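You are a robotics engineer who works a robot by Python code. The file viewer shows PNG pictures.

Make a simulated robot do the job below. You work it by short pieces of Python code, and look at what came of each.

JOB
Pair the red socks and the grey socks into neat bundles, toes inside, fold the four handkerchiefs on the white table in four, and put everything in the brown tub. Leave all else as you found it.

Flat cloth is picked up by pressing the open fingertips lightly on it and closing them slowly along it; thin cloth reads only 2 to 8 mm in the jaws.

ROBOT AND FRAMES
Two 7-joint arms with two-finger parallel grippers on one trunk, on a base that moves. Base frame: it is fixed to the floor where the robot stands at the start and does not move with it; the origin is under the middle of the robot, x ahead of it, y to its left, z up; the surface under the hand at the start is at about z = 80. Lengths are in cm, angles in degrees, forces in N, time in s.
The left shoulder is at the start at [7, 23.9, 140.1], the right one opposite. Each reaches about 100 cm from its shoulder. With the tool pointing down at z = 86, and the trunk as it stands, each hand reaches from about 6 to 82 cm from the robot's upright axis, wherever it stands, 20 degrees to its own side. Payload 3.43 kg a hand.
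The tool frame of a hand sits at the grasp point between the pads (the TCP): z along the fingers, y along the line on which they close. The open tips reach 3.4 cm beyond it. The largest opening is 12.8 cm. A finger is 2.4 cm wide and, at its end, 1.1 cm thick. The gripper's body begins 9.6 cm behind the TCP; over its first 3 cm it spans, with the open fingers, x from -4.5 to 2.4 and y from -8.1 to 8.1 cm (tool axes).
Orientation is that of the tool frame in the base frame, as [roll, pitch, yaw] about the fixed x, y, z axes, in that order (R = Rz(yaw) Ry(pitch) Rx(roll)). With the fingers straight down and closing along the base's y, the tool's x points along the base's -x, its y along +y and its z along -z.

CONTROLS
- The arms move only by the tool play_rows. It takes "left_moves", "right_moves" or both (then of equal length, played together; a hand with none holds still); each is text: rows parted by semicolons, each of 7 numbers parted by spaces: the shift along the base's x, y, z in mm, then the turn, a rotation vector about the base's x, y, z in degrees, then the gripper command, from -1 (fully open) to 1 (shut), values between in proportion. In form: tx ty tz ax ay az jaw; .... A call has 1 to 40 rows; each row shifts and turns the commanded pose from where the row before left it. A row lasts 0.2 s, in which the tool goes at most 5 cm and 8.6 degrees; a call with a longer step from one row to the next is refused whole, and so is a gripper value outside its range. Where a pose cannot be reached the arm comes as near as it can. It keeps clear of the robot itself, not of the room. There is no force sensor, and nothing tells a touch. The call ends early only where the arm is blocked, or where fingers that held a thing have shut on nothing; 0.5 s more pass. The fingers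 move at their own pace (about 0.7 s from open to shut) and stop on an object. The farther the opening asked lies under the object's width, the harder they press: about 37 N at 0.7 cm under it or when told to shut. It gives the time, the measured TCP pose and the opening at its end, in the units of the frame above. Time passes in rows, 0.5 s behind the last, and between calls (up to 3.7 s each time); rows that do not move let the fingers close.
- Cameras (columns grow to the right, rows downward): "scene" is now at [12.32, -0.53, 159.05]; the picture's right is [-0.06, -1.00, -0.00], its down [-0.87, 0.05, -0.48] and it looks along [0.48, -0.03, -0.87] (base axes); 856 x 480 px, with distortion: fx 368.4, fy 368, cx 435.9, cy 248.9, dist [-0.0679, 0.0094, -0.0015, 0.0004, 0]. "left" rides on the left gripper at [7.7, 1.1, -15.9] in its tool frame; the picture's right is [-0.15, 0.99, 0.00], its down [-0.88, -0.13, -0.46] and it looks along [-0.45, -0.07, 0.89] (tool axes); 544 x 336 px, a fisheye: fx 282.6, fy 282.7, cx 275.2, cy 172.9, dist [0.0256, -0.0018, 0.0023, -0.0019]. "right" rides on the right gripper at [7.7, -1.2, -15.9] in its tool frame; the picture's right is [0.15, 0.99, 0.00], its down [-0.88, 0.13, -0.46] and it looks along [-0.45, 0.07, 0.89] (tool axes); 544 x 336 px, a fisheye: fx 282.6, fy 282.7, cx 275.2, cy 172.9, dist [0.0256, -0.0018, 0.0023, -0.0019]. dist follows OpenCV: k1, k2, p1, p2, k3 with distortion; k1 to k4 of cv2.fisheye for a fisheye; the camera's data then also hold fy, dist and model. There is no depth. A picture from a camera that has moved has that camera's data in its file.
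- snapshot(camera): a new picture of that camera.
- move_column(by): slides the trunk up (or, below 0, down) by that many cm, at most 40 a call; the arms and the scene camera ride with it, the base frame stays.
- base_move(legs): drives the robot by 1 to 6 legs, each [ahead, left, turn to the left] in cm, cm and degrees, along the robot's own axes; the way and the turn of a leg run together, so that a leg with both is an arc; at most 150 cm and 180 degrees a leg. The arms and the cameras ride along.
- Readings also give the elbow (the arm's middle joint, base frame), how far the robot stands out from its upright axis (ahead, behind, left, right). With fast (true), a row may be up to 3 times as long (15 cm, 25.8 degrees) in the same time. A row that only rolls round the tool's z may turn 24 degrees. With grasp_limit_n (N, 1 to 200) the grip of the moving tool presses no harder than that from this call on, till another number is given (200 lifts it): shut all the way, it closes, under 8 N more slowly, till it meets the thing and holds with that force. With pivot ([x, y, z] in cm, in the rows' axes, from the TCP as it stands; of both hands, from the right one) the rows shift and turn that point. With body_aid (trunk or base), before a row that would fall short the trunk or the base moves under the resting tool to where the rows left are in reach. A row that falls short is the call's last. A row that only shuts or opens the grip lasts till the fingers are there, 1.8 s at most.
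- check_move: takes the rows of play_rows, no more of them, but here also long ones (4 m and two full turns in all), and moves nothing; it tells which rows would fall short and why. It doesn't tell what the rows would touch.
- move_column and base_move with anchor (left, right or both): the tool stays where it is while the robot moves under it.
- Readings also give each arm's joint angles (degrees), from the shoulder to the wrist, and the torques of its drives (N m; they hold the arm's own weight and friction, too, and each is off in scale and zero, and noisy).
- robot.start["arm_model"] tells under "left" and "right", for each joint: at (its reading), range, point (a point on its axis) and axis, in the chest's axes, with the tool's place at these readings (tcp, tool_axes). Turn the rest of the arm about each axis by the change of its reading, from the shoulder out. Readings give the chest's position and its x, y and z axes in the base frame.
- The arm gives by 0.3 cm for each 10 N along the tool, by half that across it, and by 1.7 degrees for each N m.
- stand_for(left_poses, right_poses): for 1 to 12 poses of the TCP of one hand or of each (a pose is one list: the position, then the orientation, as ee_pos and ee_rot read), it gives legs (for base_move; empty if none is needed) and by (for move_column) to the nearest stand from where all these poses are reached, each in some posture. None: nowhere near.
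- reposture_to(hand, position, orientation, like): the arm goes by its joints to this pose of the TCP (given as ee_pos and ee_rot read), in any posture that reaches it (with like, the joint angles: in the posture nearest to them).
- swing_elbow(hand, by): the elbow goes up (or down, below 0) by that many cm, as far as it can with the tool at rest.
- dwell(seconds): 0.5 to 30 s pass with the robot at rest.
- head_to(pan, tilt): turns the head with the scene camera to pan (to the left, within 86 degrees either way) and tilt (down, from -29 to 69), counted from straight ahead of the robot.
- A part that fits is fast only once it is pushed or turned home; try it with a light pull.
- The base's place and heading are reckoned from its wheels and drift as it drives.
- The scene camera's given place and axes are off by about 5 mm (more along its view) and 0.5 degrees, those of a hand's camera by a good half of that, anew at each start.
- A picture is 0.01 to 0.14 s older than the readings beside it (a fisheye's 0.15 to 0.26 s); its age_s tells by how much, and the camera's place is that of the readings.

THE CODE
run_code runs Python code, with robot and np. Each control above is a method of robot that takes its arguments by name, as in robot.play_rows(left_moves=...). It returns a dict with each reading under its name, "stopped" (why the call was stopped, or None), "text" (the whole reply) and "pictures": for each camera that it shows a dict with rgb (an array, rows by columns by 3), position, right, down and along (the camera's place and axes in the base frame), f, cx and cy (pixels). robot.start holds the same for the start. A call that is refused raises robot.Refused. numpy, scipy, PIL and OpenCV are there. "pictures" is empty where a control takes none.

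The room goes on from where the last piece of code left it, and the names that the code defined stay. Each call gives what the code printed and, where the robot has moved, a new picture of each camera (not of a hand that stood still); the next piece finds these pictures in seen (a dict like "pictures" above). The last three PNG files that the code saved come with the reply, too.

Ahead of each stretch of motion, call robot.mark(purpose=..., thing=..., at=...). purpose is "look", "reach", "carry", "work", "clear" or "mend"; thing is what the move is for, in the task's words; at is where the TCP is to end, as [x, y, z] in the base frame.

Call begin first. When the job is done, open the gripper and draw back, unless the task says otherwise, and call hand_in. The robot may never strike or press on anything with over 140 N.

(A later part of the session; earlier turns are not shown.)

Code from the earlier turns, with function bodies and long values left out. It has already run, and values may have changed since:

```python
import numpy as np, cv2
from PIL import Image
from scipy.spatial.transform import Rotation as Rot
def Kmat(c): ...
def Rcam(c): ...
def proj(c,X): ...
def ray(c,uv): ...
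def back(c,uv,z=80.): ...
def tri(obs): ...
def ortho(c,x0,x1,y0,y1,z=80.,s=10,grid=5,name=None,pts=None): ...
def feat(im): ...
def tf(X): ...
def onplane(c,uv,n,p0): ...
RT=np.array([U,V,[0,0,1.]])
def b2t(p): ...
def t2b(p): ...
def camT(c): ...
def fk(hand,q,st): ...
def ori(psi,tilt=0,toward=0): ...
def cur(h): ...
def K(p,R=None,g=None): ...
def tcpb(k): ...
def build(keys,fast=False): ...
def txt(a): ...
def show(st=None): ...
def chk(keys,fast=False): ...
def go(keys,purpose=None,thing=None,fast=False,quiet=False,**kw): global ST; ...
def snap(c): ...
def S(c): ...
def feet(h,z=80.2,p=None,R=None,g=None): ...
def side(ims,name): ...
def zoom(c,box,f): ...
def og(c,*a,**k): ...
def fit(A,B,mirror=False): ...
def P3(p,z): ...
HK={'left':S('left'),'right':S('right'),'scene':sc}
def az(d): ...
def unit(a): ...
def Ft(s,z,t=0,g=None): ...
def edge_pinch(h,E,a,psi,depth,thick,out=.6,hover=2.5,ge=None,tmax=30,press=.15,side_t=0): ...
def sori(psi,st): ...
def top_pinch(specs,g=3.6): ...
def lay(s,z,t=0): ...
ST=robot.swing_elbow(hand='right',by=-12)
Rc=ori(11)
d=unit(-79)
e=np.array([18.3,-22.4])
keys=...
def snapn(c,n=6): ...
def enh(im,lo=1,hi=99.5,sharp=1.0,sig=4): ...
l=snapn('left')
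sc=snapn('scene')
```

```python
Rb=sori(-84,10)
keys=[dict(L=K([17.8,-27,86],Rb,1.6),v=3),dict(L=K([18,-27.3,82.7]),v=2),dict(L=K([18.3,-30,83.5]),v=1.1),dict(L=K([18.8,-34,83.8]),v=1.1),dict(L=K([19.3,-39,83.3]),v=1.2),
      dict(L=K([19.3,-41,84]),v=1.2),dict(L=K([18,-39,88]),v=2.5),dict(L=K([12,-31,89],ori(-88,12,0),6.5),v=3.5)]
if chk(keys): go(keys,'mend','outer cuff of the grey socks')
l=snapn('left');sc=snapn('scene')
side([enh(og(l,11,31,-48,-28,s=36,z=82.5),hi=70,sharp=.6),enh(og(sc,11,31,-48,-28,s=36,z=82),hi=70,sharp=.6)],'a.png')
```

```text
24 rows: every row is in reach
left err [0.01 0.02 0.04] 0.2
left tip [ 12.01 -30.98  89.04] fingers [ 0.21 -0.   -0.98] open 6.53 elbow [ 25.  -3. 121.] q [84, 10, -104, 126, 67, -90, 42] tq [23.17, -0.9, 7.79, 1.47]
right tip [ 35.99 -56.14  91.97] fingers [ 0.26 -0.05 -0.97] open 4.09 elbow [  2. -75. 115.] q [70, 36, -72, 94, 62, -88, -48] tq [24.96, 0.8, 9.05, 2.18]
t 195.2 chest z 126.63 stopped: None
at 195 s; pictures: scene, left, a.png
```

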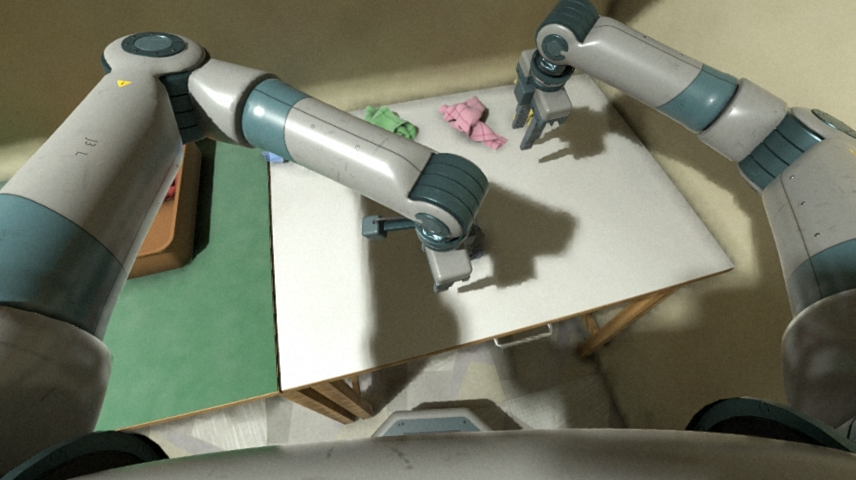

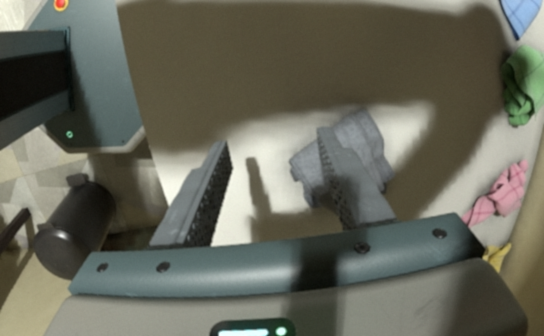

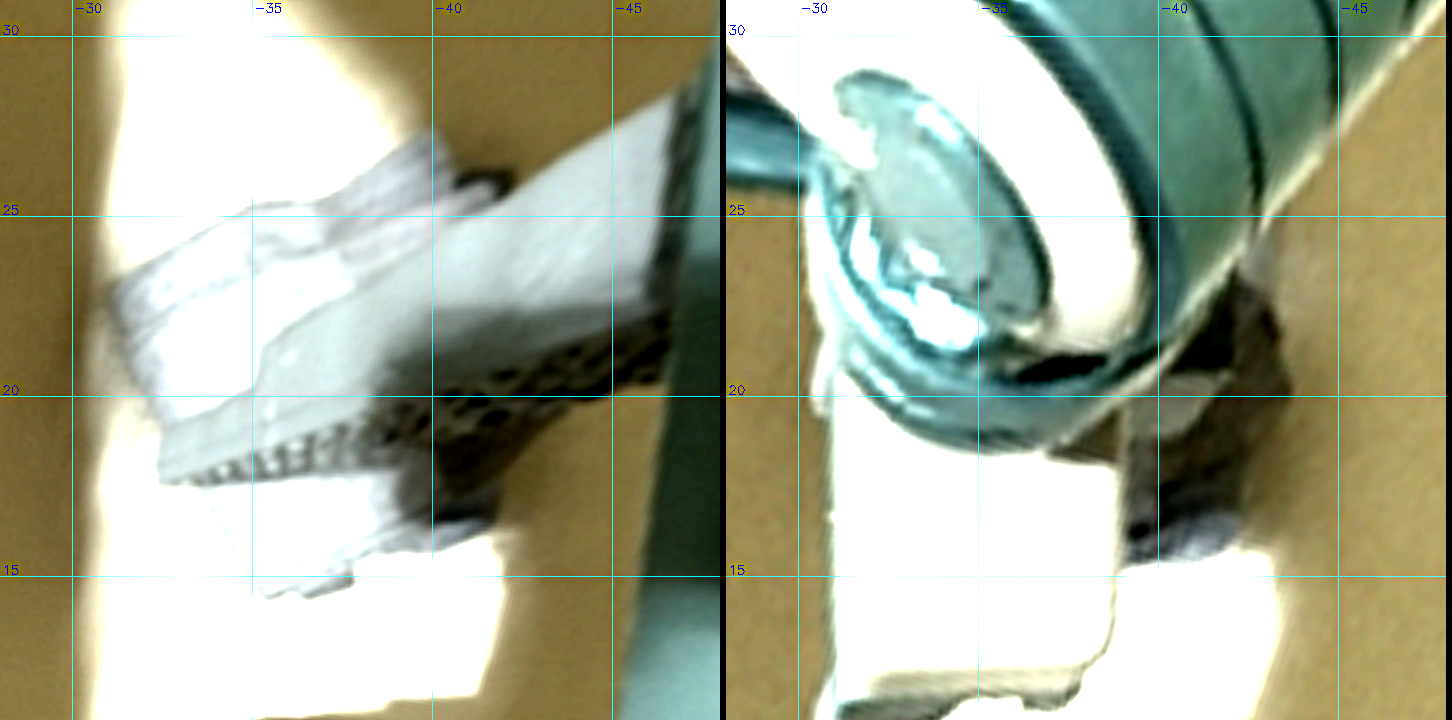

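```python
go([dict(L=K([17.5,-38.2,87],ori(-76,10,14),6.5),v=3)],'reach','grey sock bundle')
l=snapn('left');sc=snapn('scene')
side([enh(og(l,11,31,-48,-28,s=36,z=82.5),hi=97,sharp=.6),enh(og(sc,11,31,-48,-28,s=36,z=82),hi=97,sharp=.6)],'a.png')
```

```text
left err [-0.05  0.02 -0.04] 0.5
left tip [ 17.45 -38.18  86.96] fingers [ 0.17  0.05 -0.98] open 6.53 elbow [ 24.  -8. 120.] q [82, 3, -102, 105, 71, -87, 40] tq [24.69, -1.46, 8.12, 0.83]
right tip [ 35.96 -56.1   92.  ] fingers [ 0.26 -0.05 -0.97] open 4.09 elbow [  2. -75. 115.] q [70, 36, -72, 94, 62, -88, -48] tq [25.95, 0.91, 9.1, 2.43]
t 196.7 chest z 126.57 stopped: None
at 197 s; pictures: scene, left, a.png
```

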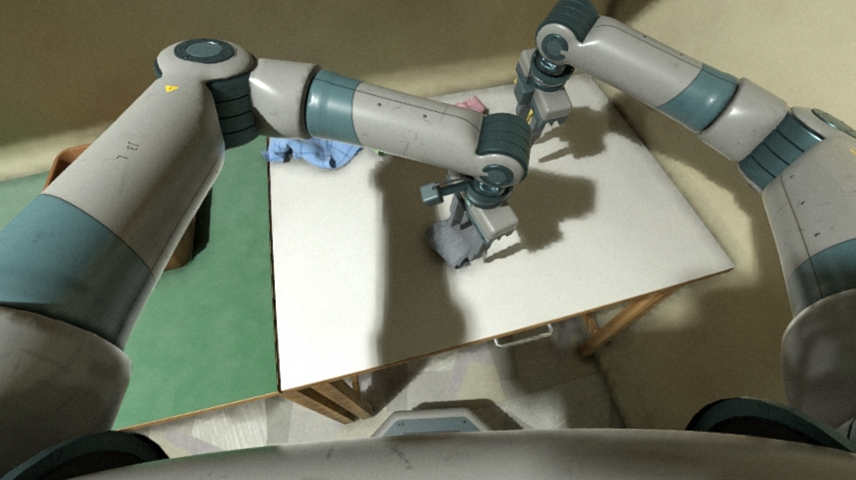

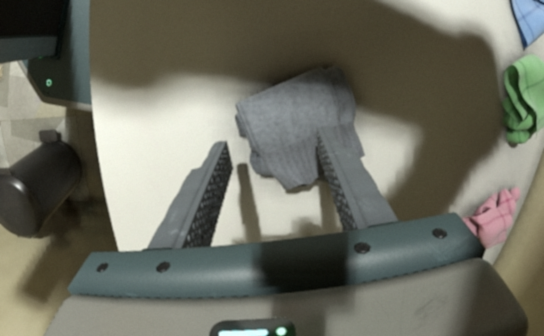

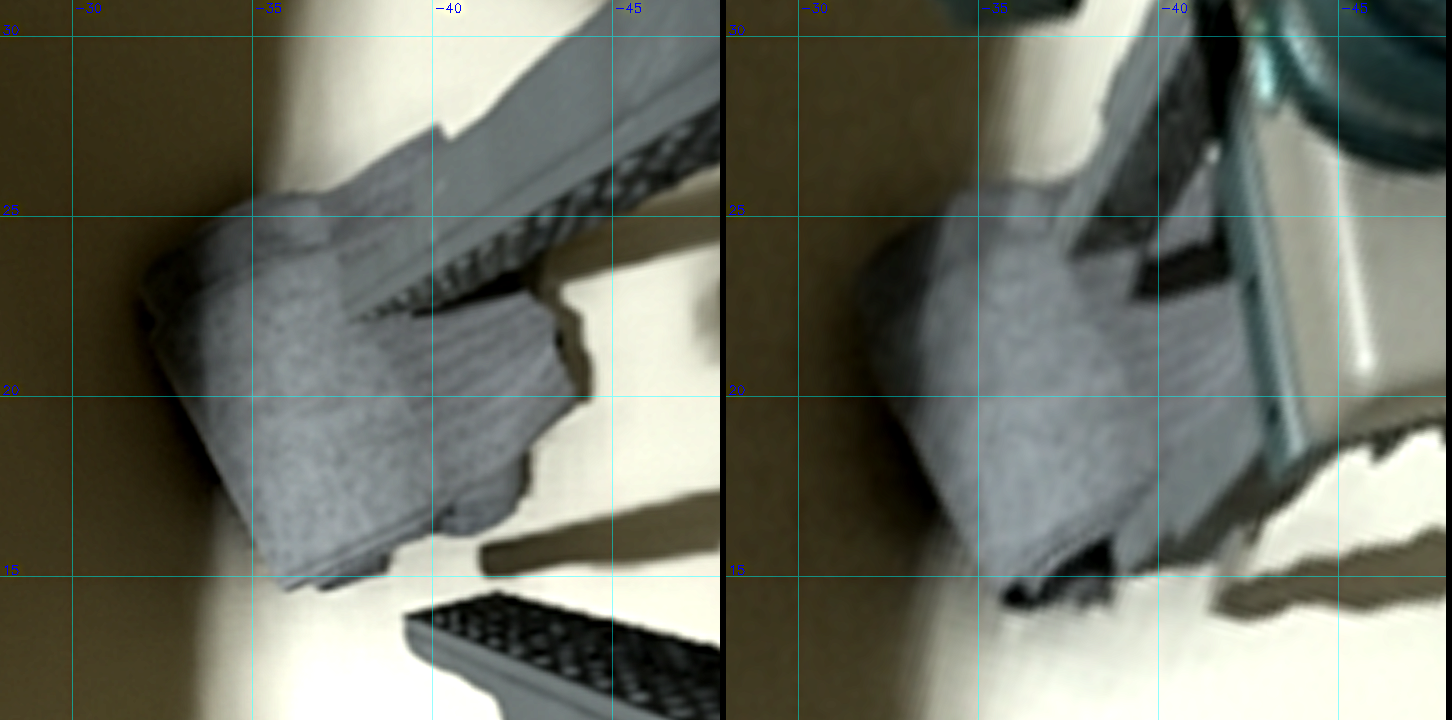

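```python
keys=edge_pinch('left',[14.9,-39.0],18,-72,5.4,1.5,hover=4,ge=2.0,press=.25)
keys+=[dict(L=K([19,-37.6,84]),v=1.8),dict(L=K([21,-33,91]),v=2.5)]
if chk(keys): go(keys,'reach','grey sock bundle')
side([zoom(snap('left'),(140,20,420,240),3)],'a.png')
```

```text
19 rows: every row is in reach
left err [ 0.02 -0.06  0.06] 0.1
left tip [ 21.02 -33.06  91.06] fingers [ 0.46  0.15 -0.88] open 0.99 elbow [ 24.  -8. 124.] q [87, 3, -107, 114, 63, -99, 54] tq [24.93, -0.91, 7.91, 1.27]
right tip [ 35.96 -56.16  91.99] fingers [ 0.26 -0.05 -0.97] open 4.09 elbow [  2. -75. 115.] q [70, 36, -72, 94, 62, -88, -48] tq [25.29, 1.26, 9.01, 2.34]
t 201.3 chest z 126.66 stopped: None
at 202 s; pictures: scene, left, a.png
```

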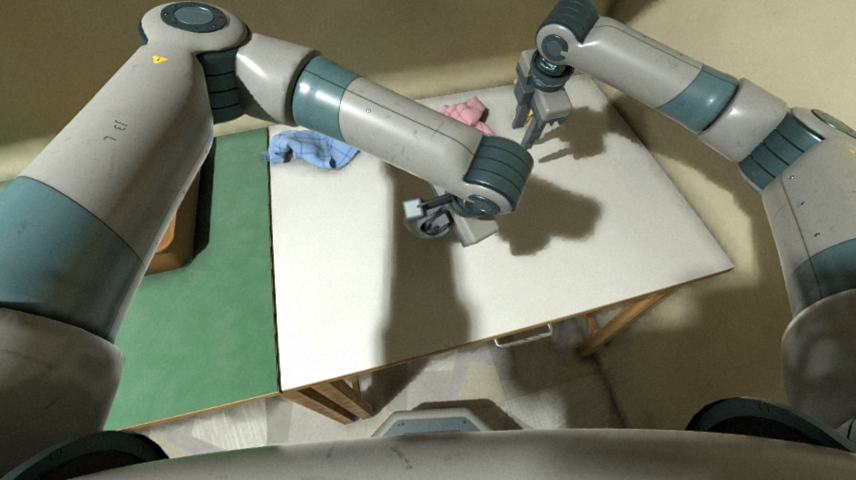

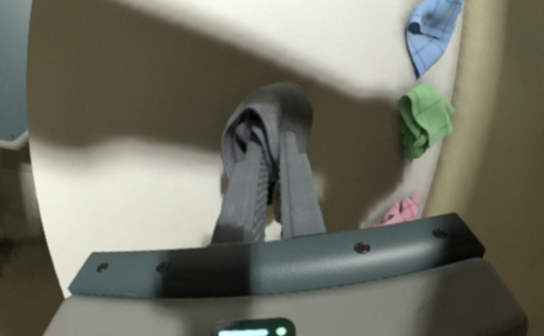

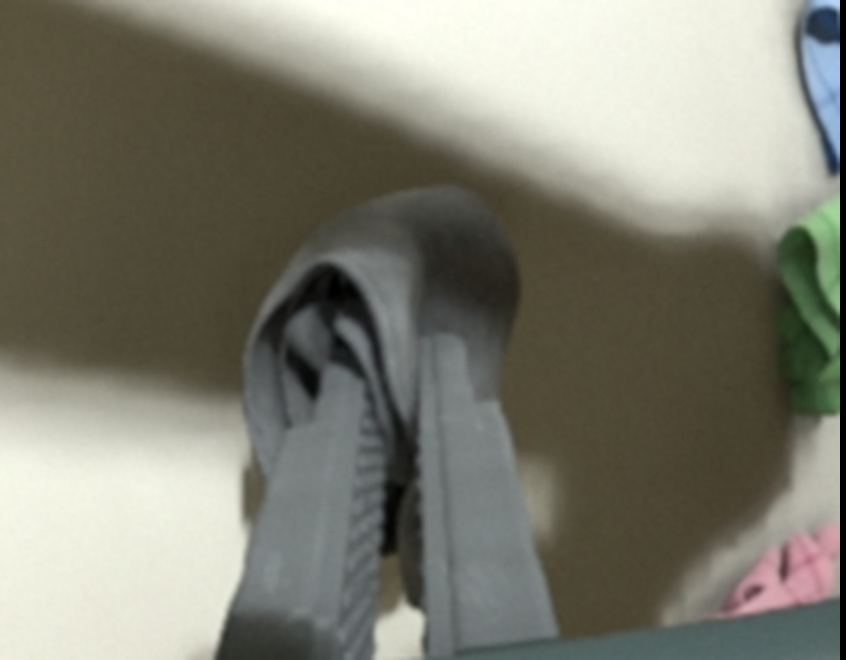

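```python
keys=[dict(L=K([33,-8,98],ori(-82,30,8)),v=4.3),dict(L=K([52,31,98],ori(-90,30,0)),v=4.3),dict(L=K([55.5,37,90],ori(-90,33,0)),v=3),
      dict(L=K([55.3,37,86],ori(-90,38,0)),v=2),dict(L=K([54.2,37,82.8],ori(-90,42,0)),v=1.5)]
if chk(keys): go(keys,'carry','grey sock bundle')
side([zoom(snap('left'),(120,20,420,240),3),zoom(snap('scene'),(40,110,200,230),4.5)],'a.png')
```

```text
27 rows: every row is in reach
left err [-0.04  0.16 -0.13] 0.4
left tip [54.16 37.16 82.67] fingers [ 0.67 -0.01 -0.74] open 0.99 elbow [  7.  36. 122.] q [78, 69, -116, 64, 94, -13, -78] tq [18.58, 4.54, 6.77, -2.18]
right tip [ 36.   -55.94  92.04] fingers [ 0.26 -0.05 -0.97] open 4.09 elbow [  2. -75. 116.] q [71, 36, -73, 94, 63, -87, -48] tq [25.8, 1.45, 9.21, 2.15]
t 208.5 chest z 126.61 stopped: None
at 209 s; pictures: scene, left, a.png
```

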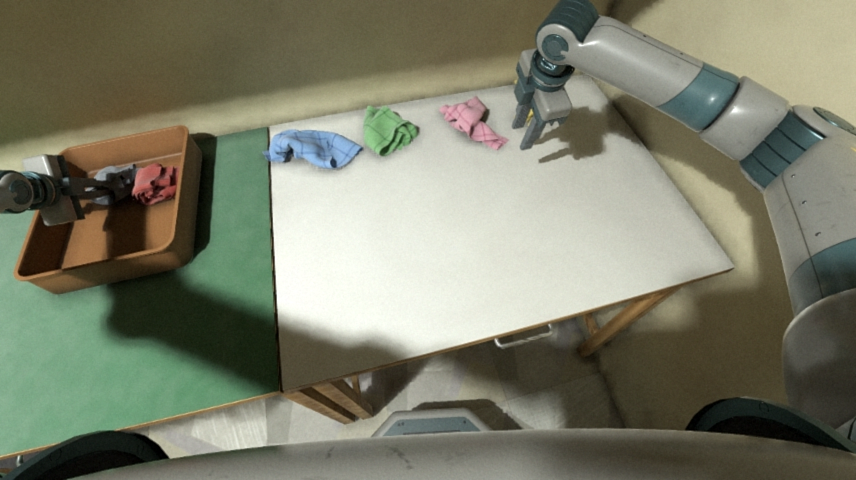

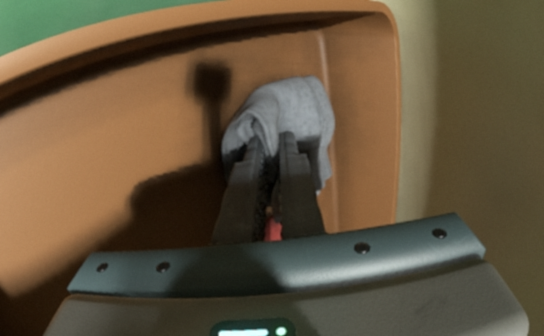

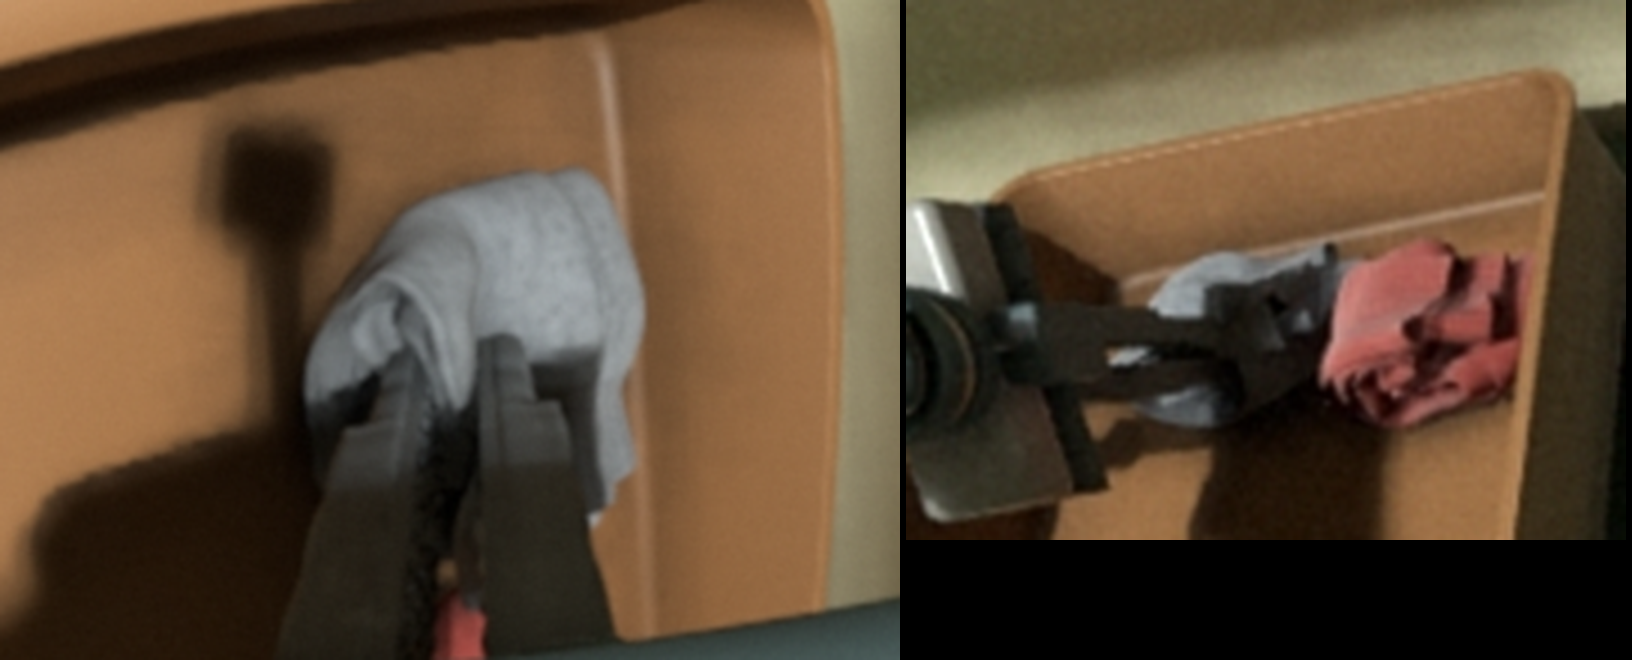

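```python
keys=[dict(L=K([54.6,37,83.0],None,3.0),n=2),dict(L=K([50.2,37,84.5]),v=1.3),dict(L=K([48,33,93],ori(-90,32,0)),v=3),dict(L=K([52,8,95],ori(-90,18,0),9),v=4.3),dict(L=K([55,-9,92],ori(-90,14,0),11),v=4)]
if chk(keys): go(keys,'clear','grey sock bundle')
l=snapn('left');sc=snapn('scene')
side([zoom(sc,(40,110,200,230),5),enh(zoom(sc,(255,95,425,180),5),sharp=.6)],'b.png')
side([enh(zoom(l,(100,10,440,250),4),sharp=.6)],'a.png')
```

```text
22 rows: every row is in reach
left err [-0.   -0.22  0.15] 0.1
left tip [55.   -9.22 92.15] fingers [ 0.24  0.   -0.97] open 10.99 elbow [ 24.  13. 127.] q [92, 31, -109, 69, 87, -65, -38] tq [29.57, -1.04, 7.88, -1.94]
right tip [ 35.96 -56.02  92.04] fingers [ 0.26 -0.05 -0.97] open 4.09 elbow [  2. -75. 116.] q [70, 36, -72, 94, 62, -87, -48] tq [25.4, 1.48, 9.11, 1.81]
t 213.8 chest z 126.74 stopped: None
at 214 s; pictures: scene, left, b.png, a.png
```

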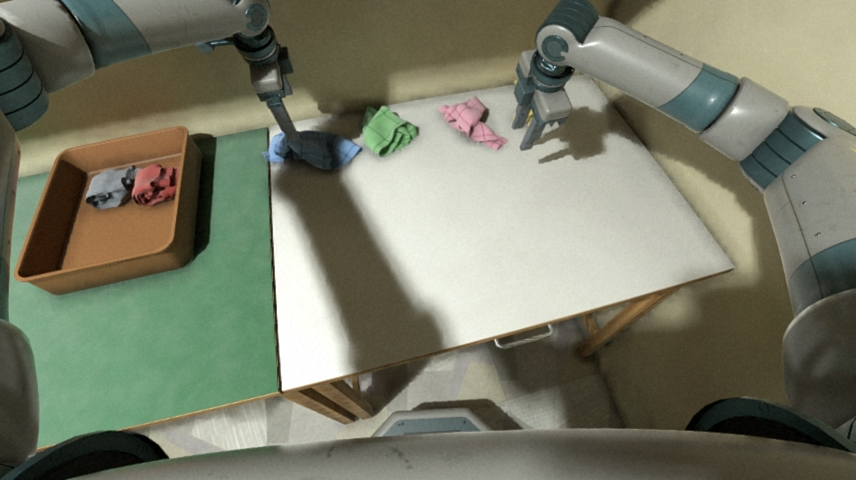

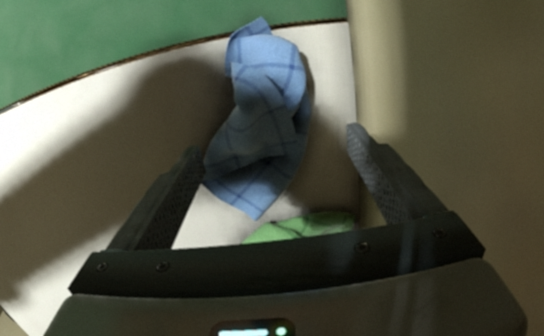

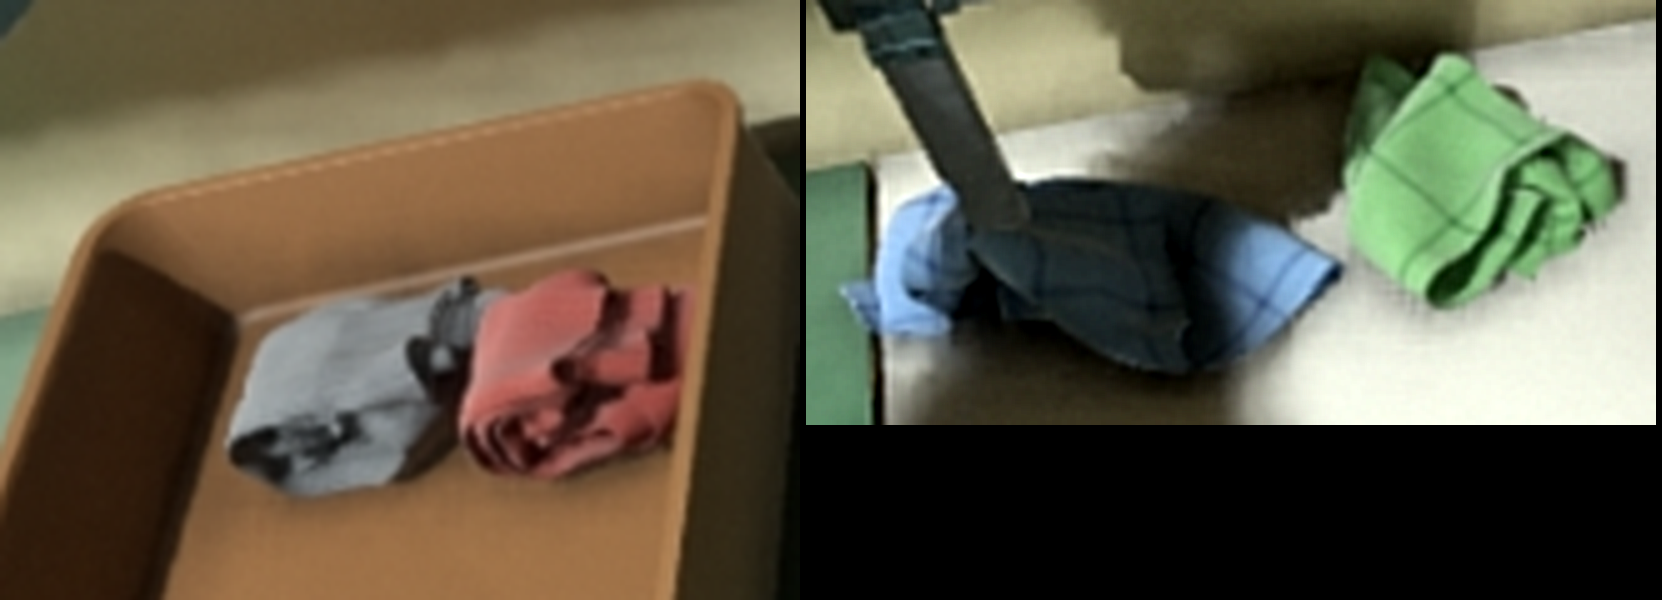

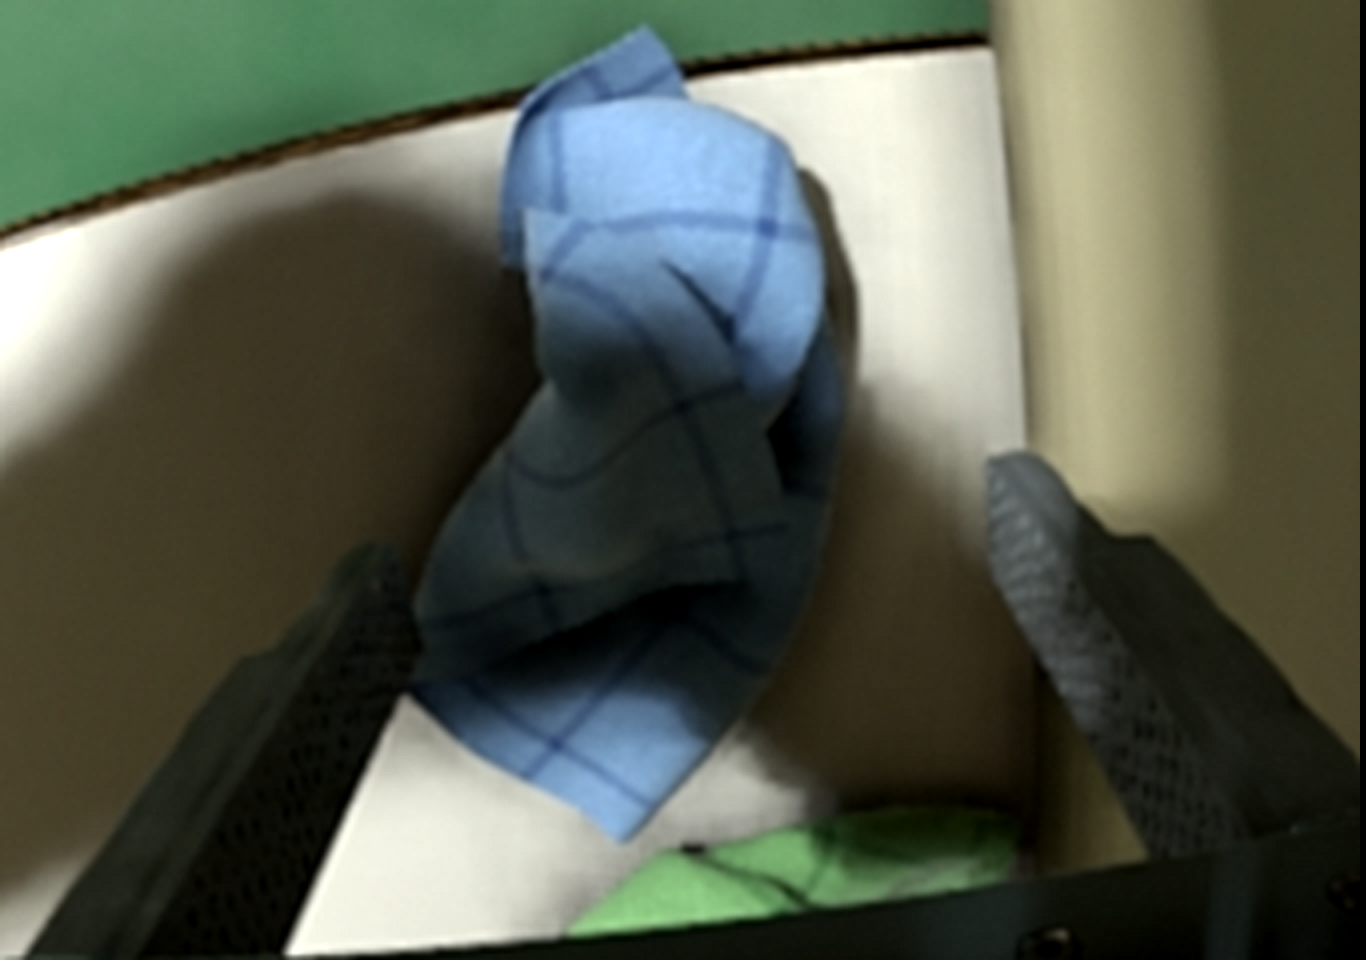

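```python
def zp(p,box,f,off=0): return [(p[0]-off)/f+box[0]-.5+.5/f,p[1]/f+box[1]-.5+.5/f]
bl=(100,10);bs=(255,95)
print('B',tri([(l,zp((645,25),bl,4)),(sc,zp((840,286),bs,5,806))]))
print('fold tip',tri([(l,zp((625,841),bl,4)),(sc,zp((1340,268),bs,5,806))]))
print('B2',tri([(l,zp((506,266),bl,4)),(sc,zp((950,333),bs,5,806))]))
L0=HK['left']
print('A',tri([(l,zp((790,572),bl,4)),(L0,zp((437,195),(170,0),2.6))]),tri([(l,zp((735,535),bl,4)),(L0,zp((403,181),(170,0),2.6))]))
def gam(im,g=.6): return (255*(im/255.)**g).astype(np.uint8)
side([enh(gam(og(l,45,68,-25,6,s=28,z=80.5)),sharp=.8),enh(gam(zoom(L0,(230,0,370,170),4)),sharp=.8)],'a.png')
```

```text
B (array([57.72847119,  1.24608209, 81.42835361]), [array([-0.6, -1.2]), array([ 0.6, -0.2])])
fold tip (array([ 53.01518789, -22.9325672 ,  80.81404497]), [array([-0.7, -0.7]), array([ 0.3, -0.5])])
B2 (array([53.03229215, -4.18078898, 81.47510473]), [array([-1.6, -2.5]), array([ 1.2, -0.7])])
A (array([ 59.02663745, -14.02617543,  83.2416668 ]), [array([-0.3,  0.3]), array([ 0.3, -0.3])]) (array([ 58.08129991, -13.20621466,  81.54343601]), [array([ 0.3, -0.2]), array([-0.2,  0.3])])
at 214 s; pictures: a.png
```

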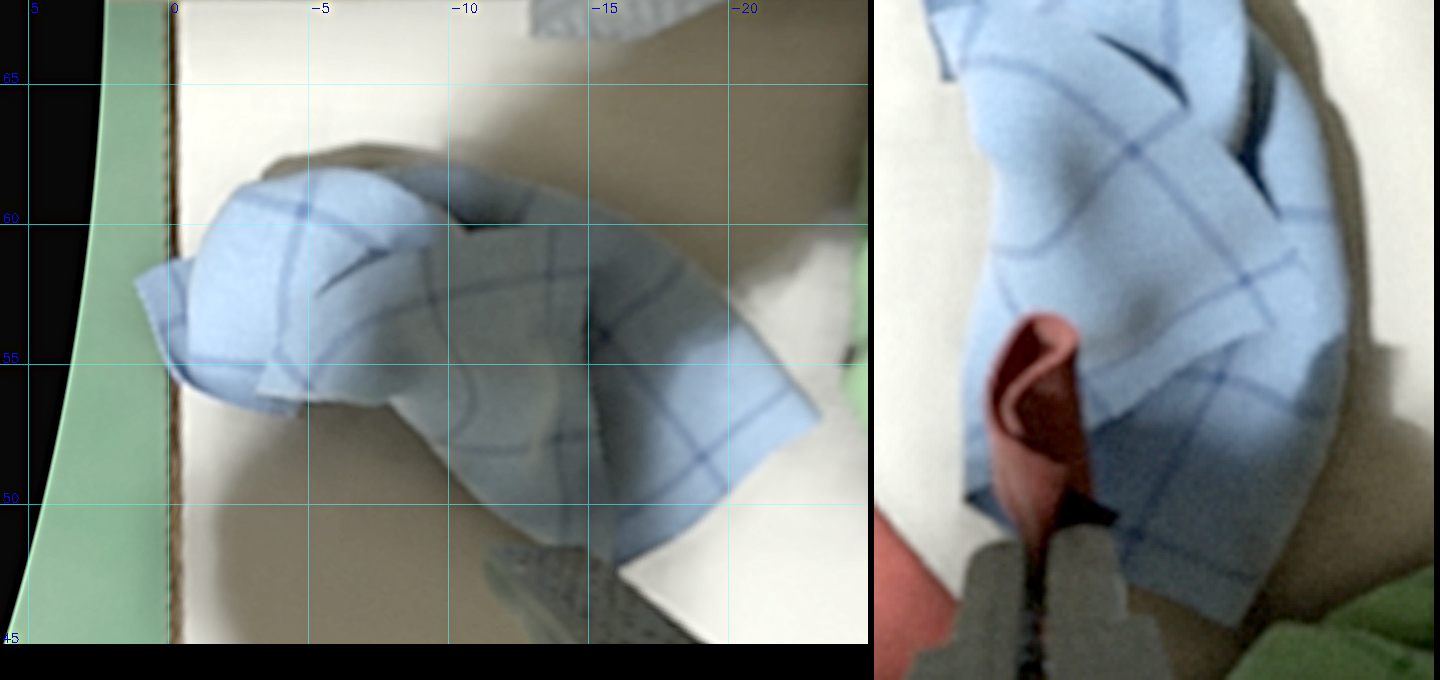

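```python
import os
fs=sorted(os.listdir('.'));print(len(fs),fs[:20],fs[-10:])
```

```text
13 ['.link', '.mark', '.new', '.shown', 'a.png', 'b.png', 'now.json', 'o_l.png', 'o_r.png', 'o_s.png', 'pics', 'printed.txt', 's0.png'] ['.shown', 'a.png', 'b.png', 'now.json', 'o_l.png', 'o_r.png', 'o_s.png', 'pics', 'printed.txt', 's0.png']
at 214 s; pictures: none, as the robot has not moved
```

```python
fs=sorted(os.listdir('pics'));print(len(fs),fs[:12],fs[-6:])
im=Image.open('pics/'+[f for f in fs if f.endswith('png')][5]);print(im.size,im.info)
```

```text
464 ['000_left.json', '000_left.png', '000_right.json', '000_right.png', '000_scene.json', '000_scene.png', '001_left.json', '001_left.png', '001_right.json', '001_right.png', '001_scene.json', '001_scene.png'] ['224_left.json', '224_left.png', '224_right.json', '224_right.png', '224_scene.json', '224_scene.png']
(856, 480) {}
at 214 s; pictures: none, as the robot has not moved
```

```python
import json
print(open('pics/001_left.json').read())
def load(name):
    d=json.load(open('pics/'+name+'.json'));d['rgb']=np.array(Image.open('pics/'+name+'.png').convert('RGB'));return d
for f in fs:
    if f.endswith('left.json') or f.endswith('right.json'):
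        d=json.load(open('pics/'+f));
        p=d.get('position');print(f[:-5],np.round(b2t(p),0).astype(int).tolist(),np.round(RT@np.array(d['along']),1).tolist(),end=' | ')
```

```text
{"position": [52.81, 9.51, 120.55], "right": [0.1452, 0.9894, 0.002], "down": [0.8808, -0.1302, 0.4554], "along": [0.4507, -0.0644, -0.8904], "f": 282.6, "cx": 275.2, "cy": 172.9, "fy": 282.7, "dist": [0.0256, -0.0018, 0.0023, -0.0019], "model": "fisheye", "age_s": 0.238}
000_left [24, -30, 121] [0.4, -0.2, -0.9] | 000_right [-3, -68, 115] [0.5, -0.0, -0.9] | 001_left [24, -30, 121] [0.4, -0.2, -0.9] | 001_right [-3, -68, 115] [0.5, -0.0, -0.9] | 003_left [24, -30, 121] [0.4, -0.2, -0.9] | 003_right [-3, -68, 115] [0.5, -0.0, -0.9] | 005_left [24, -30, 121] [0.4, -0.2, -0.9] | 005_right [-3, -68, 115] [0.5, -0.0, -0.9] | 009_left [24, -22, 121] [0.4, -0.2, -0.9] | 009_right [-3, -60, 115] [0.5, -0.0, -0.9] | 012_left [11, 0, 103] [0.0, -0.5, -0.9] | 012_right [20, -45, 103] [-0.1, 0.4, -0.9] | 014_left [11, -1, 100] [0.0, -0.5, -0.9] | 014_right [20, -46, 100] [-0.1, 0.4, -0.9] | 016_left [11, -1, 100] [0.0, -0.5, -0.9] | 016_right [20, -46, 99] [-0.1, 0.4, -0.9] | 019_left [55, -7, 114] [-0.2, -0.4, -0.9] | 019_right [39, -51, 114] [0.1, 0.4, -0.9] | 023_left [33, 0, 98] [0.3, -0.6, -0.8] | 023_right [17, -43, 98] [0.6, 0.3, -0.8] | 026_left [36, 5, 109] [-0.1, -0.4, -0.9] | 026_right [22, -53, 109] [0.1, 0.4, -0.9] | 029_right [33, -47, 100] [-0.3, 0.4, -0.9] | 030_left [36, 5, 109] [-0.1, -0.4, -0.9] | 030_right [33, -47, 100] [-0.3, 0.4, -0.9] | 033_right [46, -35, 100] [-0.5, 0.2, -0.9] | 034_left [36, 5, 109] [-0.1, -0.4, -0.9] | 034_right [46, -35, 100] [-0.5, 0.2, -0.9] | 039_right [38, -42, 108] [-0.3, 0.3, -0.9] | 040_left [36, 5, 109] [-0.1, -0.4, -0.9] | 040_right [38, -42,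 108] [-0.3, 0.3, -0.9] | 043_right [39, -41, 100] [-0.2, 0.4, -0.9] | 044_left [36, 5, 109] [-0.1, -0.4, -0.9] | 044_right [39, -41, 100] [-0.2, 0.4, -0.9] | 046_right [39, -41, 100] [-0.2, 0.4, -0.9] | 047_left [36, 5, 109] [-0.1, -0.4, -0.9] | 047_right [39, -41, 100] [-0.2, 0.4, -0.9] | 050_right [48, -17, 101] [-0.4, -0.2, -0.9] | 051_left [36, 11, 110] [-0.1, -0.4, -0.9] | 051_right [48, -17, 101] [-0.4, -0.2, -0.9] | 055_left [31, -4, 106] [0.5, 0.0, -0.9] | 056_left [31, -4, 106] [0.5, 0.0, -0.9] | 056_right [27, -59, 111] [-0.1, 0.4, -0.9] | 059_left [31, -6, 99] [0.5, -0.2, -0.9] | 060_left [31, -6, 99] [0.5, -0.2, -0.9] | 060_right [27, -59, 111] [-0.1, 0.4, -0.9] | 063_left [34, -24, 102] [0.4, 0.1, -0.9] | 065_left [34, -24, 102] [0.4, 0.1, -0.9] | 065_right [27, -60, 111] [-0.1, 0.4, -0.9] | 068_left [37, -12, 109] [-0.1, -0.5, -0.9] | 070_left [37, -12, 109] [-0.1, -0.5, -0.9] | 070_right [27, -60, 111] [-0.1, 0.4, -0.9] | 073_left [30, -9, 108] [0.4, -0.5, -0.8] | 075_left [30, -9, 109] [0.4, -0.5, -0.8] | 075_right [27, -60, 111] [-0.1, 0.4, -0.9] | 078_left [42, 33, 98] [0.5, -0.5, -0.7] | 080_left [42, 33, 98] [0.5, -0.5, -0.7] | 080_right [27, -59, 111] [-0.1, 0.4, -0.9] | 084_left [40, 0, 115] [0.1, -0.5, -0.9] | 084_right [27, -59, 111] [-0.1, 0.4, -0.9] | 087_left [15, -42, 102] [0.1, -0.4, -0.9] | 088_right [31, -83, 106] [-0.0, 0.2, -1.0] | 089_left [15, -42, 102] [0.1, -0.4, -0.9] | 089_right [31, -83, 106] [-0.0, 0.2, -1.0] | 094_left [30, -22, 109] [-0.0, -0.5, -0.9] | 094_right [31, -83, 106] [-0.0, 0.2, -1.0] | 097_left [37, -39, 96] [0.1, -0.7, -0.7] | 097_right [31, -85, 101] [0.0, 0.2, -1.0] | 101_left [31, -15, 111] [-0.0, -0.6, -0.8] | 101_right [22, -61, 114] [0.0, 0.3, -0.9] | 105_left [21, -11, 98] [0.0, -0.7, -0.7] | 105_right [13,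 -57, 101] [0.0, 0.3, -1.0] | 109_right [13, -64, 105] [-0.3, 0.3, -0.9] | 110_left [17, -8, 107] [0.3, -0.3, -0.9] | 110_right [13, -64, 105] [-0.3, 0.3, -0.9] | 114_right [16, -62, 100] [-0.2, 0.4, -0.9] | 115_left [17, -8, 107] [0.3, -0.3, -0.9] | 115_right [16, -62, 100] [-0.2, 0.4, -0.9] | 117_right [22, -55, 106] [-0.4, 0.3, -0.9] | 119_left [17, -8, 107] [0.3, -0.3, -0.9] | 119_right [22, -55, 106] [-0.4, 0.3, -0.9] | 124_right [16, -60, 104] [-0.4, 0.3, -0.9] | 125_left [17, -8, 107] [0.3, -0.3, -0.9] | 125_right [16, -60, 104] [-0.4, 0.3, -0.9] | 128_right [27, -47, 101] [-0.5, 0.1, -0.9] | 130_left [17, -8, 107] [0.3, -0.3, -0.9] | 130_right [27, -47, 101] [-0.5, 0.1, -0.9] | 134_right [20, -55, 106] [-0.3, 0.3, -0.9] | 135_left [17, -8, 107] [0.3, -0.3, -0.9] | 135_right [20, -55, 106] [-0.3, 0.3, -0.9] | 138_right [21, -55, 100] [-0.2, 0.4, -0.9] | 139_left [17, -8, 107] [0.3, -0.3, -0.9] | 139_right [21, -55, 100] [-0.2, 0.4, -0.9] | 142_right [28, -30, 101] [-0.4, -0.3, -0.9] | 143_left [14, -4, 107] [0.4, -0.2, -0.9] | 143_right [28, -30, 101] [-0.4, -0.3, -0.9] | 147_left [10, -19, 105] [0.5, 0.0, -0.9] | 148_left [10, -19, 105] [0.5, 0.0, -0.9] | 148_right [32, -63, 111] [0.2, 0.4, -0.9] | 152_left [14, -40, 102] [0.4, 0.2, -0.9] | 154_left [14, -40, 102] [0.4, 0.2, -0.9] | 154_right [32, -63, 111] [0.2, 0.4, -0.9] | 157_left [18, -25, 109] [-0.0, -0.5, -0.9] | 159_left [18, -25, 109] [-0.0, -0.5, -0.9] | 159_right [32, -63, 111] [0.2, 0.4, -0.9] | 160_left [18, -25, 109] [-0.0, -0.5, -0.9] | 161_left [18, -25, 109] [-0.0, -0.5, -0.9] | 162_left [18, -25, 109] [-0.0, -0.5, -0.9] | 163_left [18, -25, 109] [-0.0, -0.5, -0.9] | 164_left [18, -25, 109] [-0.0, -0.5, -0.9] | 165_left [18, -25, 109] [-0.0, -0.5, -0.9] | 174_left [9, -23, 108] [0.1, -0.5, -0.9]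 | 175_left [9, -23, 108] [0.1, -0.5, -0.9] | 176_left [9, -23, 108] [0.1, -0.5, -0.9] | 177_left [9, -23, 108] [0.1, -0.5, -0.9] | 178_left [9, -23, 108] [0.1, -0.5, -0.9] | 179_left [9, -23, 108] [0.1, -0.5, -0.9] | 186_left [9, -23, 108] [0.1, -0.5, -0.9] | 186_right [32, -63, 111] [0.2, 0.4, -0.9] | 188_left [13, -31, 106] [0.2, -0.4, -0.9] | 189_left [13, -31, 106] [0.2, -0.4, -0.9] | 190_left [13, -31, 106] [0.2, -0.4, -0.9] | 191_left [13, -31, 106] [0.2, -0.4, -0.9] | 192_left [13, -31, 106] [0.2, -0.4, -0.9] | 193_left [13, -31, 106] [0.2, -0.4, -0.9] | 200_left [13, -31, 106] [0.2, -0.4, -0.9] | 200_right [32, -63, 111] [0.2, 0.4, -0.9] | 203_left [11, -28, 109] [0.5, -0.3, -0.8] | 204_left [11, -28, 109] [0.5, -0.3, -0.8] | 204_right [32, -63, 111] [0.2, 0.4, -0.9] | 207_left [42, 45, 98] [0.5, -0.5, -0.7] | 209_left [42, 45, 98] [0.5, -0.5, -0.7] | 209_right [32, -63, 111] [0.2, 0.4, -0.9] | 212_left [51, -2, 111] [0.2, -0.4, -0.9] | 213_left [51, -2, 111] [0.2, -0.4, -0.9] | 214_left [51, -2, 111] [0.2, -0.4, -0.9] | 215_left [51, -2, 111] [0.2, -0.4, -0.9] | 216_left [51, -2, 111] [0.2, -0.4, -0.9] | 217_left [51, -2, 111] [0.2, -0.4, -0.9] | 224_left [51, -2, 111] [0.2, -0.4, -0.9] | 224_right [32, -63, 111] [0.2, 0.4, -0.9] |
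at 214 s; pictures: none, as the robot has not moved
```

```python
from scipy.optimize import least_squares
def loadT(n):
    d=load(n);d['dist']=np.array(d['dist']);return camT(d)
feats=[((43.3,-6.1),9,19),((35.6,-7.4),9,19),((24.6,-40.8),9,19),((27.5,-44.1),9,19),((14.1,-6.5),9,14),((6.3,-4.5),9,14),((20.7,-41),9,14),((17.4,-44),9,14),
((41.6,-48.9),9,94),((34.2,-50.8),9,94),((29.2,-87.5),9,94),((26,-84.5),9,94),((19,-46.2),9,89),((11.6,-48.7),9,89),((9.5,-86),9,89),((6.5,-83.2),9,89),
((23.9,-20),93,101),((16.3,-21.2),93,101),((9.4,-58),93,101),((6.3,-54.8),93,101),((0,-92.8),9,300),((0,-.2),9,300),((68.7,-.2),9,300)]
names=[f[:-5] for f in fs if f.endswith('json') and int(f[:3])>=9]
cams={};seenp=[]
for n in names:
    c=loadT(n);key=(n[4:],tuple(np.round(c['position'],0)),tuple(np.round(c['along'],1)),int(n[:3])>92)
    if n[4:]=='scene': key=key+(int(n[:3])//8,)
    if key in seenp: continue
    seenp.append(key);cams[n]=c
print(len(cams))
def lum(im): return cv2.GaussianBlur(np.log(im[...,1].astype(np.float32)+8),(0,0),2.5)
obs=[];s=20
for i,(p,f0,f1) in enumerate(feats):
    z=80.2 if i<20 else 80.05
    cand=[(n,c) for n,c in cams.items() if f0<=int(n[:3])<=f1 and (lambda q:15<q[0]<c['rgb'].shape[1]-15 and 15<q[1]<c['rgb'].shape[0]-15)(proj(c,[p[0],p[1],z])[0])]
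    big={n:lum(ortho(c,p[0]-3.5,p[0]+3.5,p[1]-3.5,p[1]+3.5,z=z,s=s,grid=0))[:139,:139] for n,c in cand}
    best=[]
    for ref in [n for n in big if 'scene' in n]:
        T=big[ref][30:110,30:110];o=[]
        if T.std()<.1: continue
        for n,c in cand:
            m=cv2.matchTemplate(big[n],T,cv2.TM_CCOEFF_NORMED);y,x=np.unravel_index(m.argmax(),m.shape)
            if m.max()>.965 and 3<x<56 and 3<y<56:
                q=[p[0]-(y-30)/s,p[1]-(x-30)/s,z];o.append((i,n,proj(c,q)[0]))
        if sum('scene' not in a[1] for a in o)>sum('scene' not in a[1] for a in best): best=o
    obs+=best;print(i,[sum(k in a[1] for a in best) for k in('scene','left','right')],end=' ')
CN=['scene','left','right']
def corr(c,e):
    d=dict(c);R=Rcam(c);d['position']=np.array(c['position'])+e[:3]@R
    R2=Rot.from_rotvec(np.radians(e[3:6])).as_matrix()@R;d['right'],d['down'],d['along']=R2;return d
def res(x,raw=False):
    E=x[:18].reshape(3,6);Pp=x[18:].reshape(-1,2);r=[]
    for i,n,uv in obs:
        w=.5 if 'scene' in n else 1
        r+=list((proj(corr(cams[n],E[CN.index(n[4:])]),[*Pp[i],80.2 if i<20 else 80.05])[0]-uv)*(1 if raw else w/.6))
    if raw: return np.array(r)
    return np.r_[r,(E/np.array([[.5,.5,.8,.5,.5,.5],[.3]*6,[.3]*6])).ravel(),(Pp-np.array([f[0] for f in feats])).ravel()/3]
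x0=np.r_[np.zeros(18),np.array([f[0] for f in feats],float).ravel()]
sol=least_squares(res,x0,loss='soft_l1');print('\n',np.round(sol.x[:18].reshape(3,6),2))
for x in(x0,sol.x):
    rr=res(x,True).reshape(-1,2);print([np.round(np.median(np.linalg.norm(rr[[k in o[1] for o in obs]],axis=1)),2) for k in CN])
print(np.round(sol.x[18:].reshape(-1,2)[20:],2))
```

```text
91
0 [4, 2, 1] 1 [2, 3, 1] 2 [2, 1, 2] 3 [2, 1, 1] 4 [0, 0, 0] 5 [2, 2, 0] 6 [1, 1, 0] 7 [1, 1, 0] 8 [7, 0, 5] 9 [6, 1, 5] 10 [2, 0, 2] 11 [7, 1, 2] 12 [12, 2, 6] 13 [14, 2, 9] 14 [8, 0, 1] 15 [1, 0, 1] 16 [2, 2, 0] 17 [2, 2, 0] 18 [2, 1, 1] 19 [2, 0, 1] 20 [0, 0, 0] 21 [0, 0, 0] 22 [14, 3, 0] 
 [[-0.2   0.04 -0.19 -0.14 -0.2   0.23]
 [ 0.04  0.11 -0.45 -0.15 -0.03 -0.02]
 [ 0.12  0.25  0.33 -0.29 -0.15  0.06]]
[np.float64(0.19), np.float64(2.82), np.float64(5.2)]
[np.float64(0.43), np.float64(0.56), np.float64(0.7)]
[[  0.   -92.8 ]
 [ -0.    -0.2 ]
 [ 68.8   -0.28]]
at 214 s; pictures: none, as the robot has not moved
```

```python
ECAL=dict(zip(CN,sol.x[:18].reshape(3,6)))
def snap(c):
    s=robot.snapshot(camera=c);return corr(camT(s['pictures'][c]),ECAL[c])
def S(c): return corr(camT(seen[c]),ECAL[c])
def LD(n): return corr(loadT(n),ECAL[n[4:]])
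l=snapn('left',4);la=LD('019_left');lb=LD('084_left')
sn=[n for n in names if 'scene' in n and 205<int(n[:3])<=209];print(sn)
s2=LD(sn[-1]);s2['rgb']=np.mean([LD(n)['rgb'] for n in sn],0).astype(np.uint8)
s1=LD('012_scene')
side([enh(gam(og(c,48,66,-24,-6,s=30,z=82)),sharp=.8) for c in(l,s2,la)],'a.png')
```

```text
['208_scene', '209_scene']
at 214 s; pictures: a.png
```

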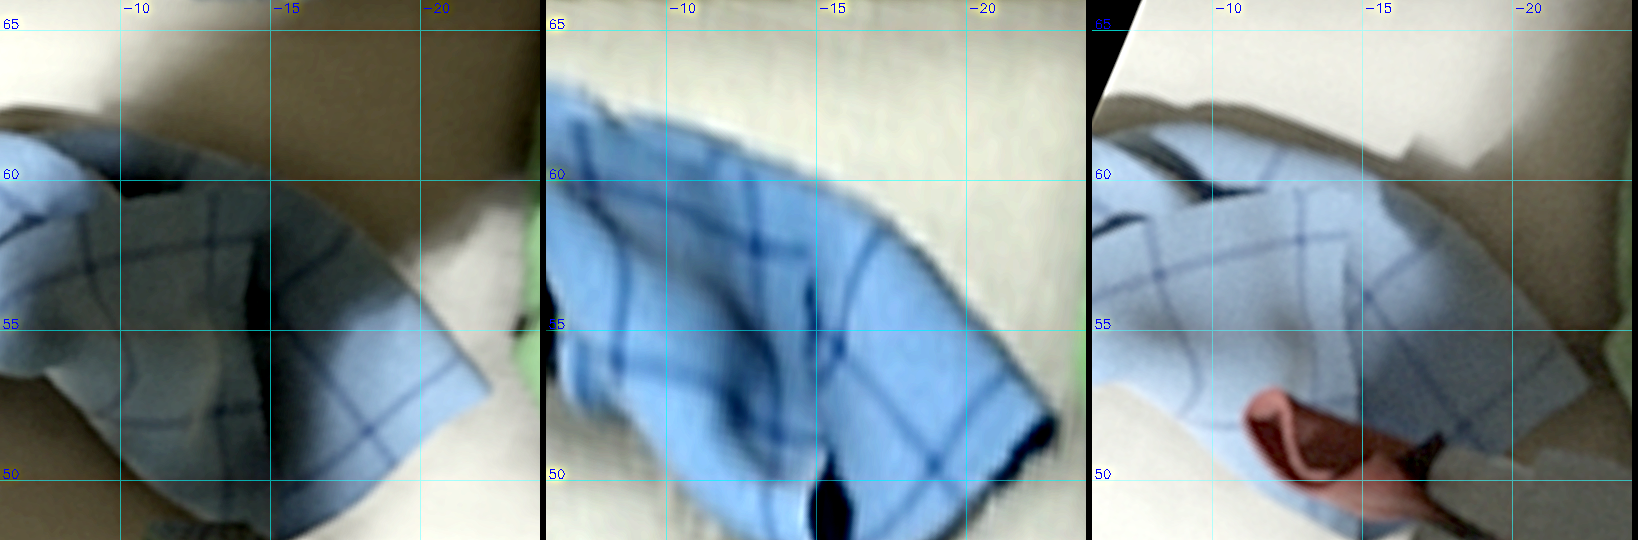

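```python
def sweep_pinch(h,I,a,psi,g,z_in,z_out,st=0,hover=3,ge=.6,tmax=14):
    "inner pad stays at I (lowest edge z_in); outer pad starts g behind it against azimuth a (lowest edge z_out)"
    I=np.array(I,float);d=unit(a);H=h[0].upper()
    def f(gg,dz=0,shut=False):
        t=np.clip(np.degrees(np.arcsin(np.clip((z_in-z_out)/(gg+1.1),-.9,.9))),-tmax,tmax);s=np.sin(np.radians(t));c=np.cos(np.radians(t))
        R=Rot.from_rotvec(np.radians(t)*np.array([np.sin(np.radians(a)),-np.cos(np.radians(a)),0])).as_matrix()@sori(psi,st)
        zc=(z_out+(gg/2+1.1)*s) if t>0 else (z_in-(gg/2+1.1)*s)
        return {H:K(P3(I-d*gg/2*c,zc+dz+abs(np.sin(np.radians(st)))*1.2),R,0 if shut else gg)}
    gm=(g+ge)/2;n=int(np.ceil((g-gm)/.6))
    return [dict(f(g,hover),v=3.5),dict(f(g),n=3),dict(f(gm),n=n),dict(f(ge),n=n),dict(f(ge,0,True),n=1)]
keys=sweep_pinch('left',[57.7,-11.6],60,-30,5,80.2,80.7,st=16,hover=4,tmax=10)
if chk(keys[:2]): go(keys[:2],'reach','corner of the blue handkerchief')
side([enh(gam(zoom(snapn('left',3),(150,30,400,240),4.5)),sharp=.6)],'a.png')
```

```text
11 rows: every row is in reach
left err [ 0.02 -0.02  0.1 ] 0.3
left tip [ 56.48 -13.78  80.92] fingers [ 0.2  -0.2  -0.96] open 4.99 elbow [ 24.   9. 118.] q [79, 26, -103, 52, 95, -53, 8] tq [29.0, 1.39, 5.48, -1.37]
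right tip [ 35.96 -56.04  92.04] fingers [ 0.26 -0.05 -0.97] open 4.09 elbow [  2. -75. 116.] q [70, 36, -72, 94, 62, -87, -48] tq [25.05, 0.92, 9.06, 1.98]
t 216.5 chest z 126.66 stopped: None
at 217 s; pictures: scene, left, a.png
```

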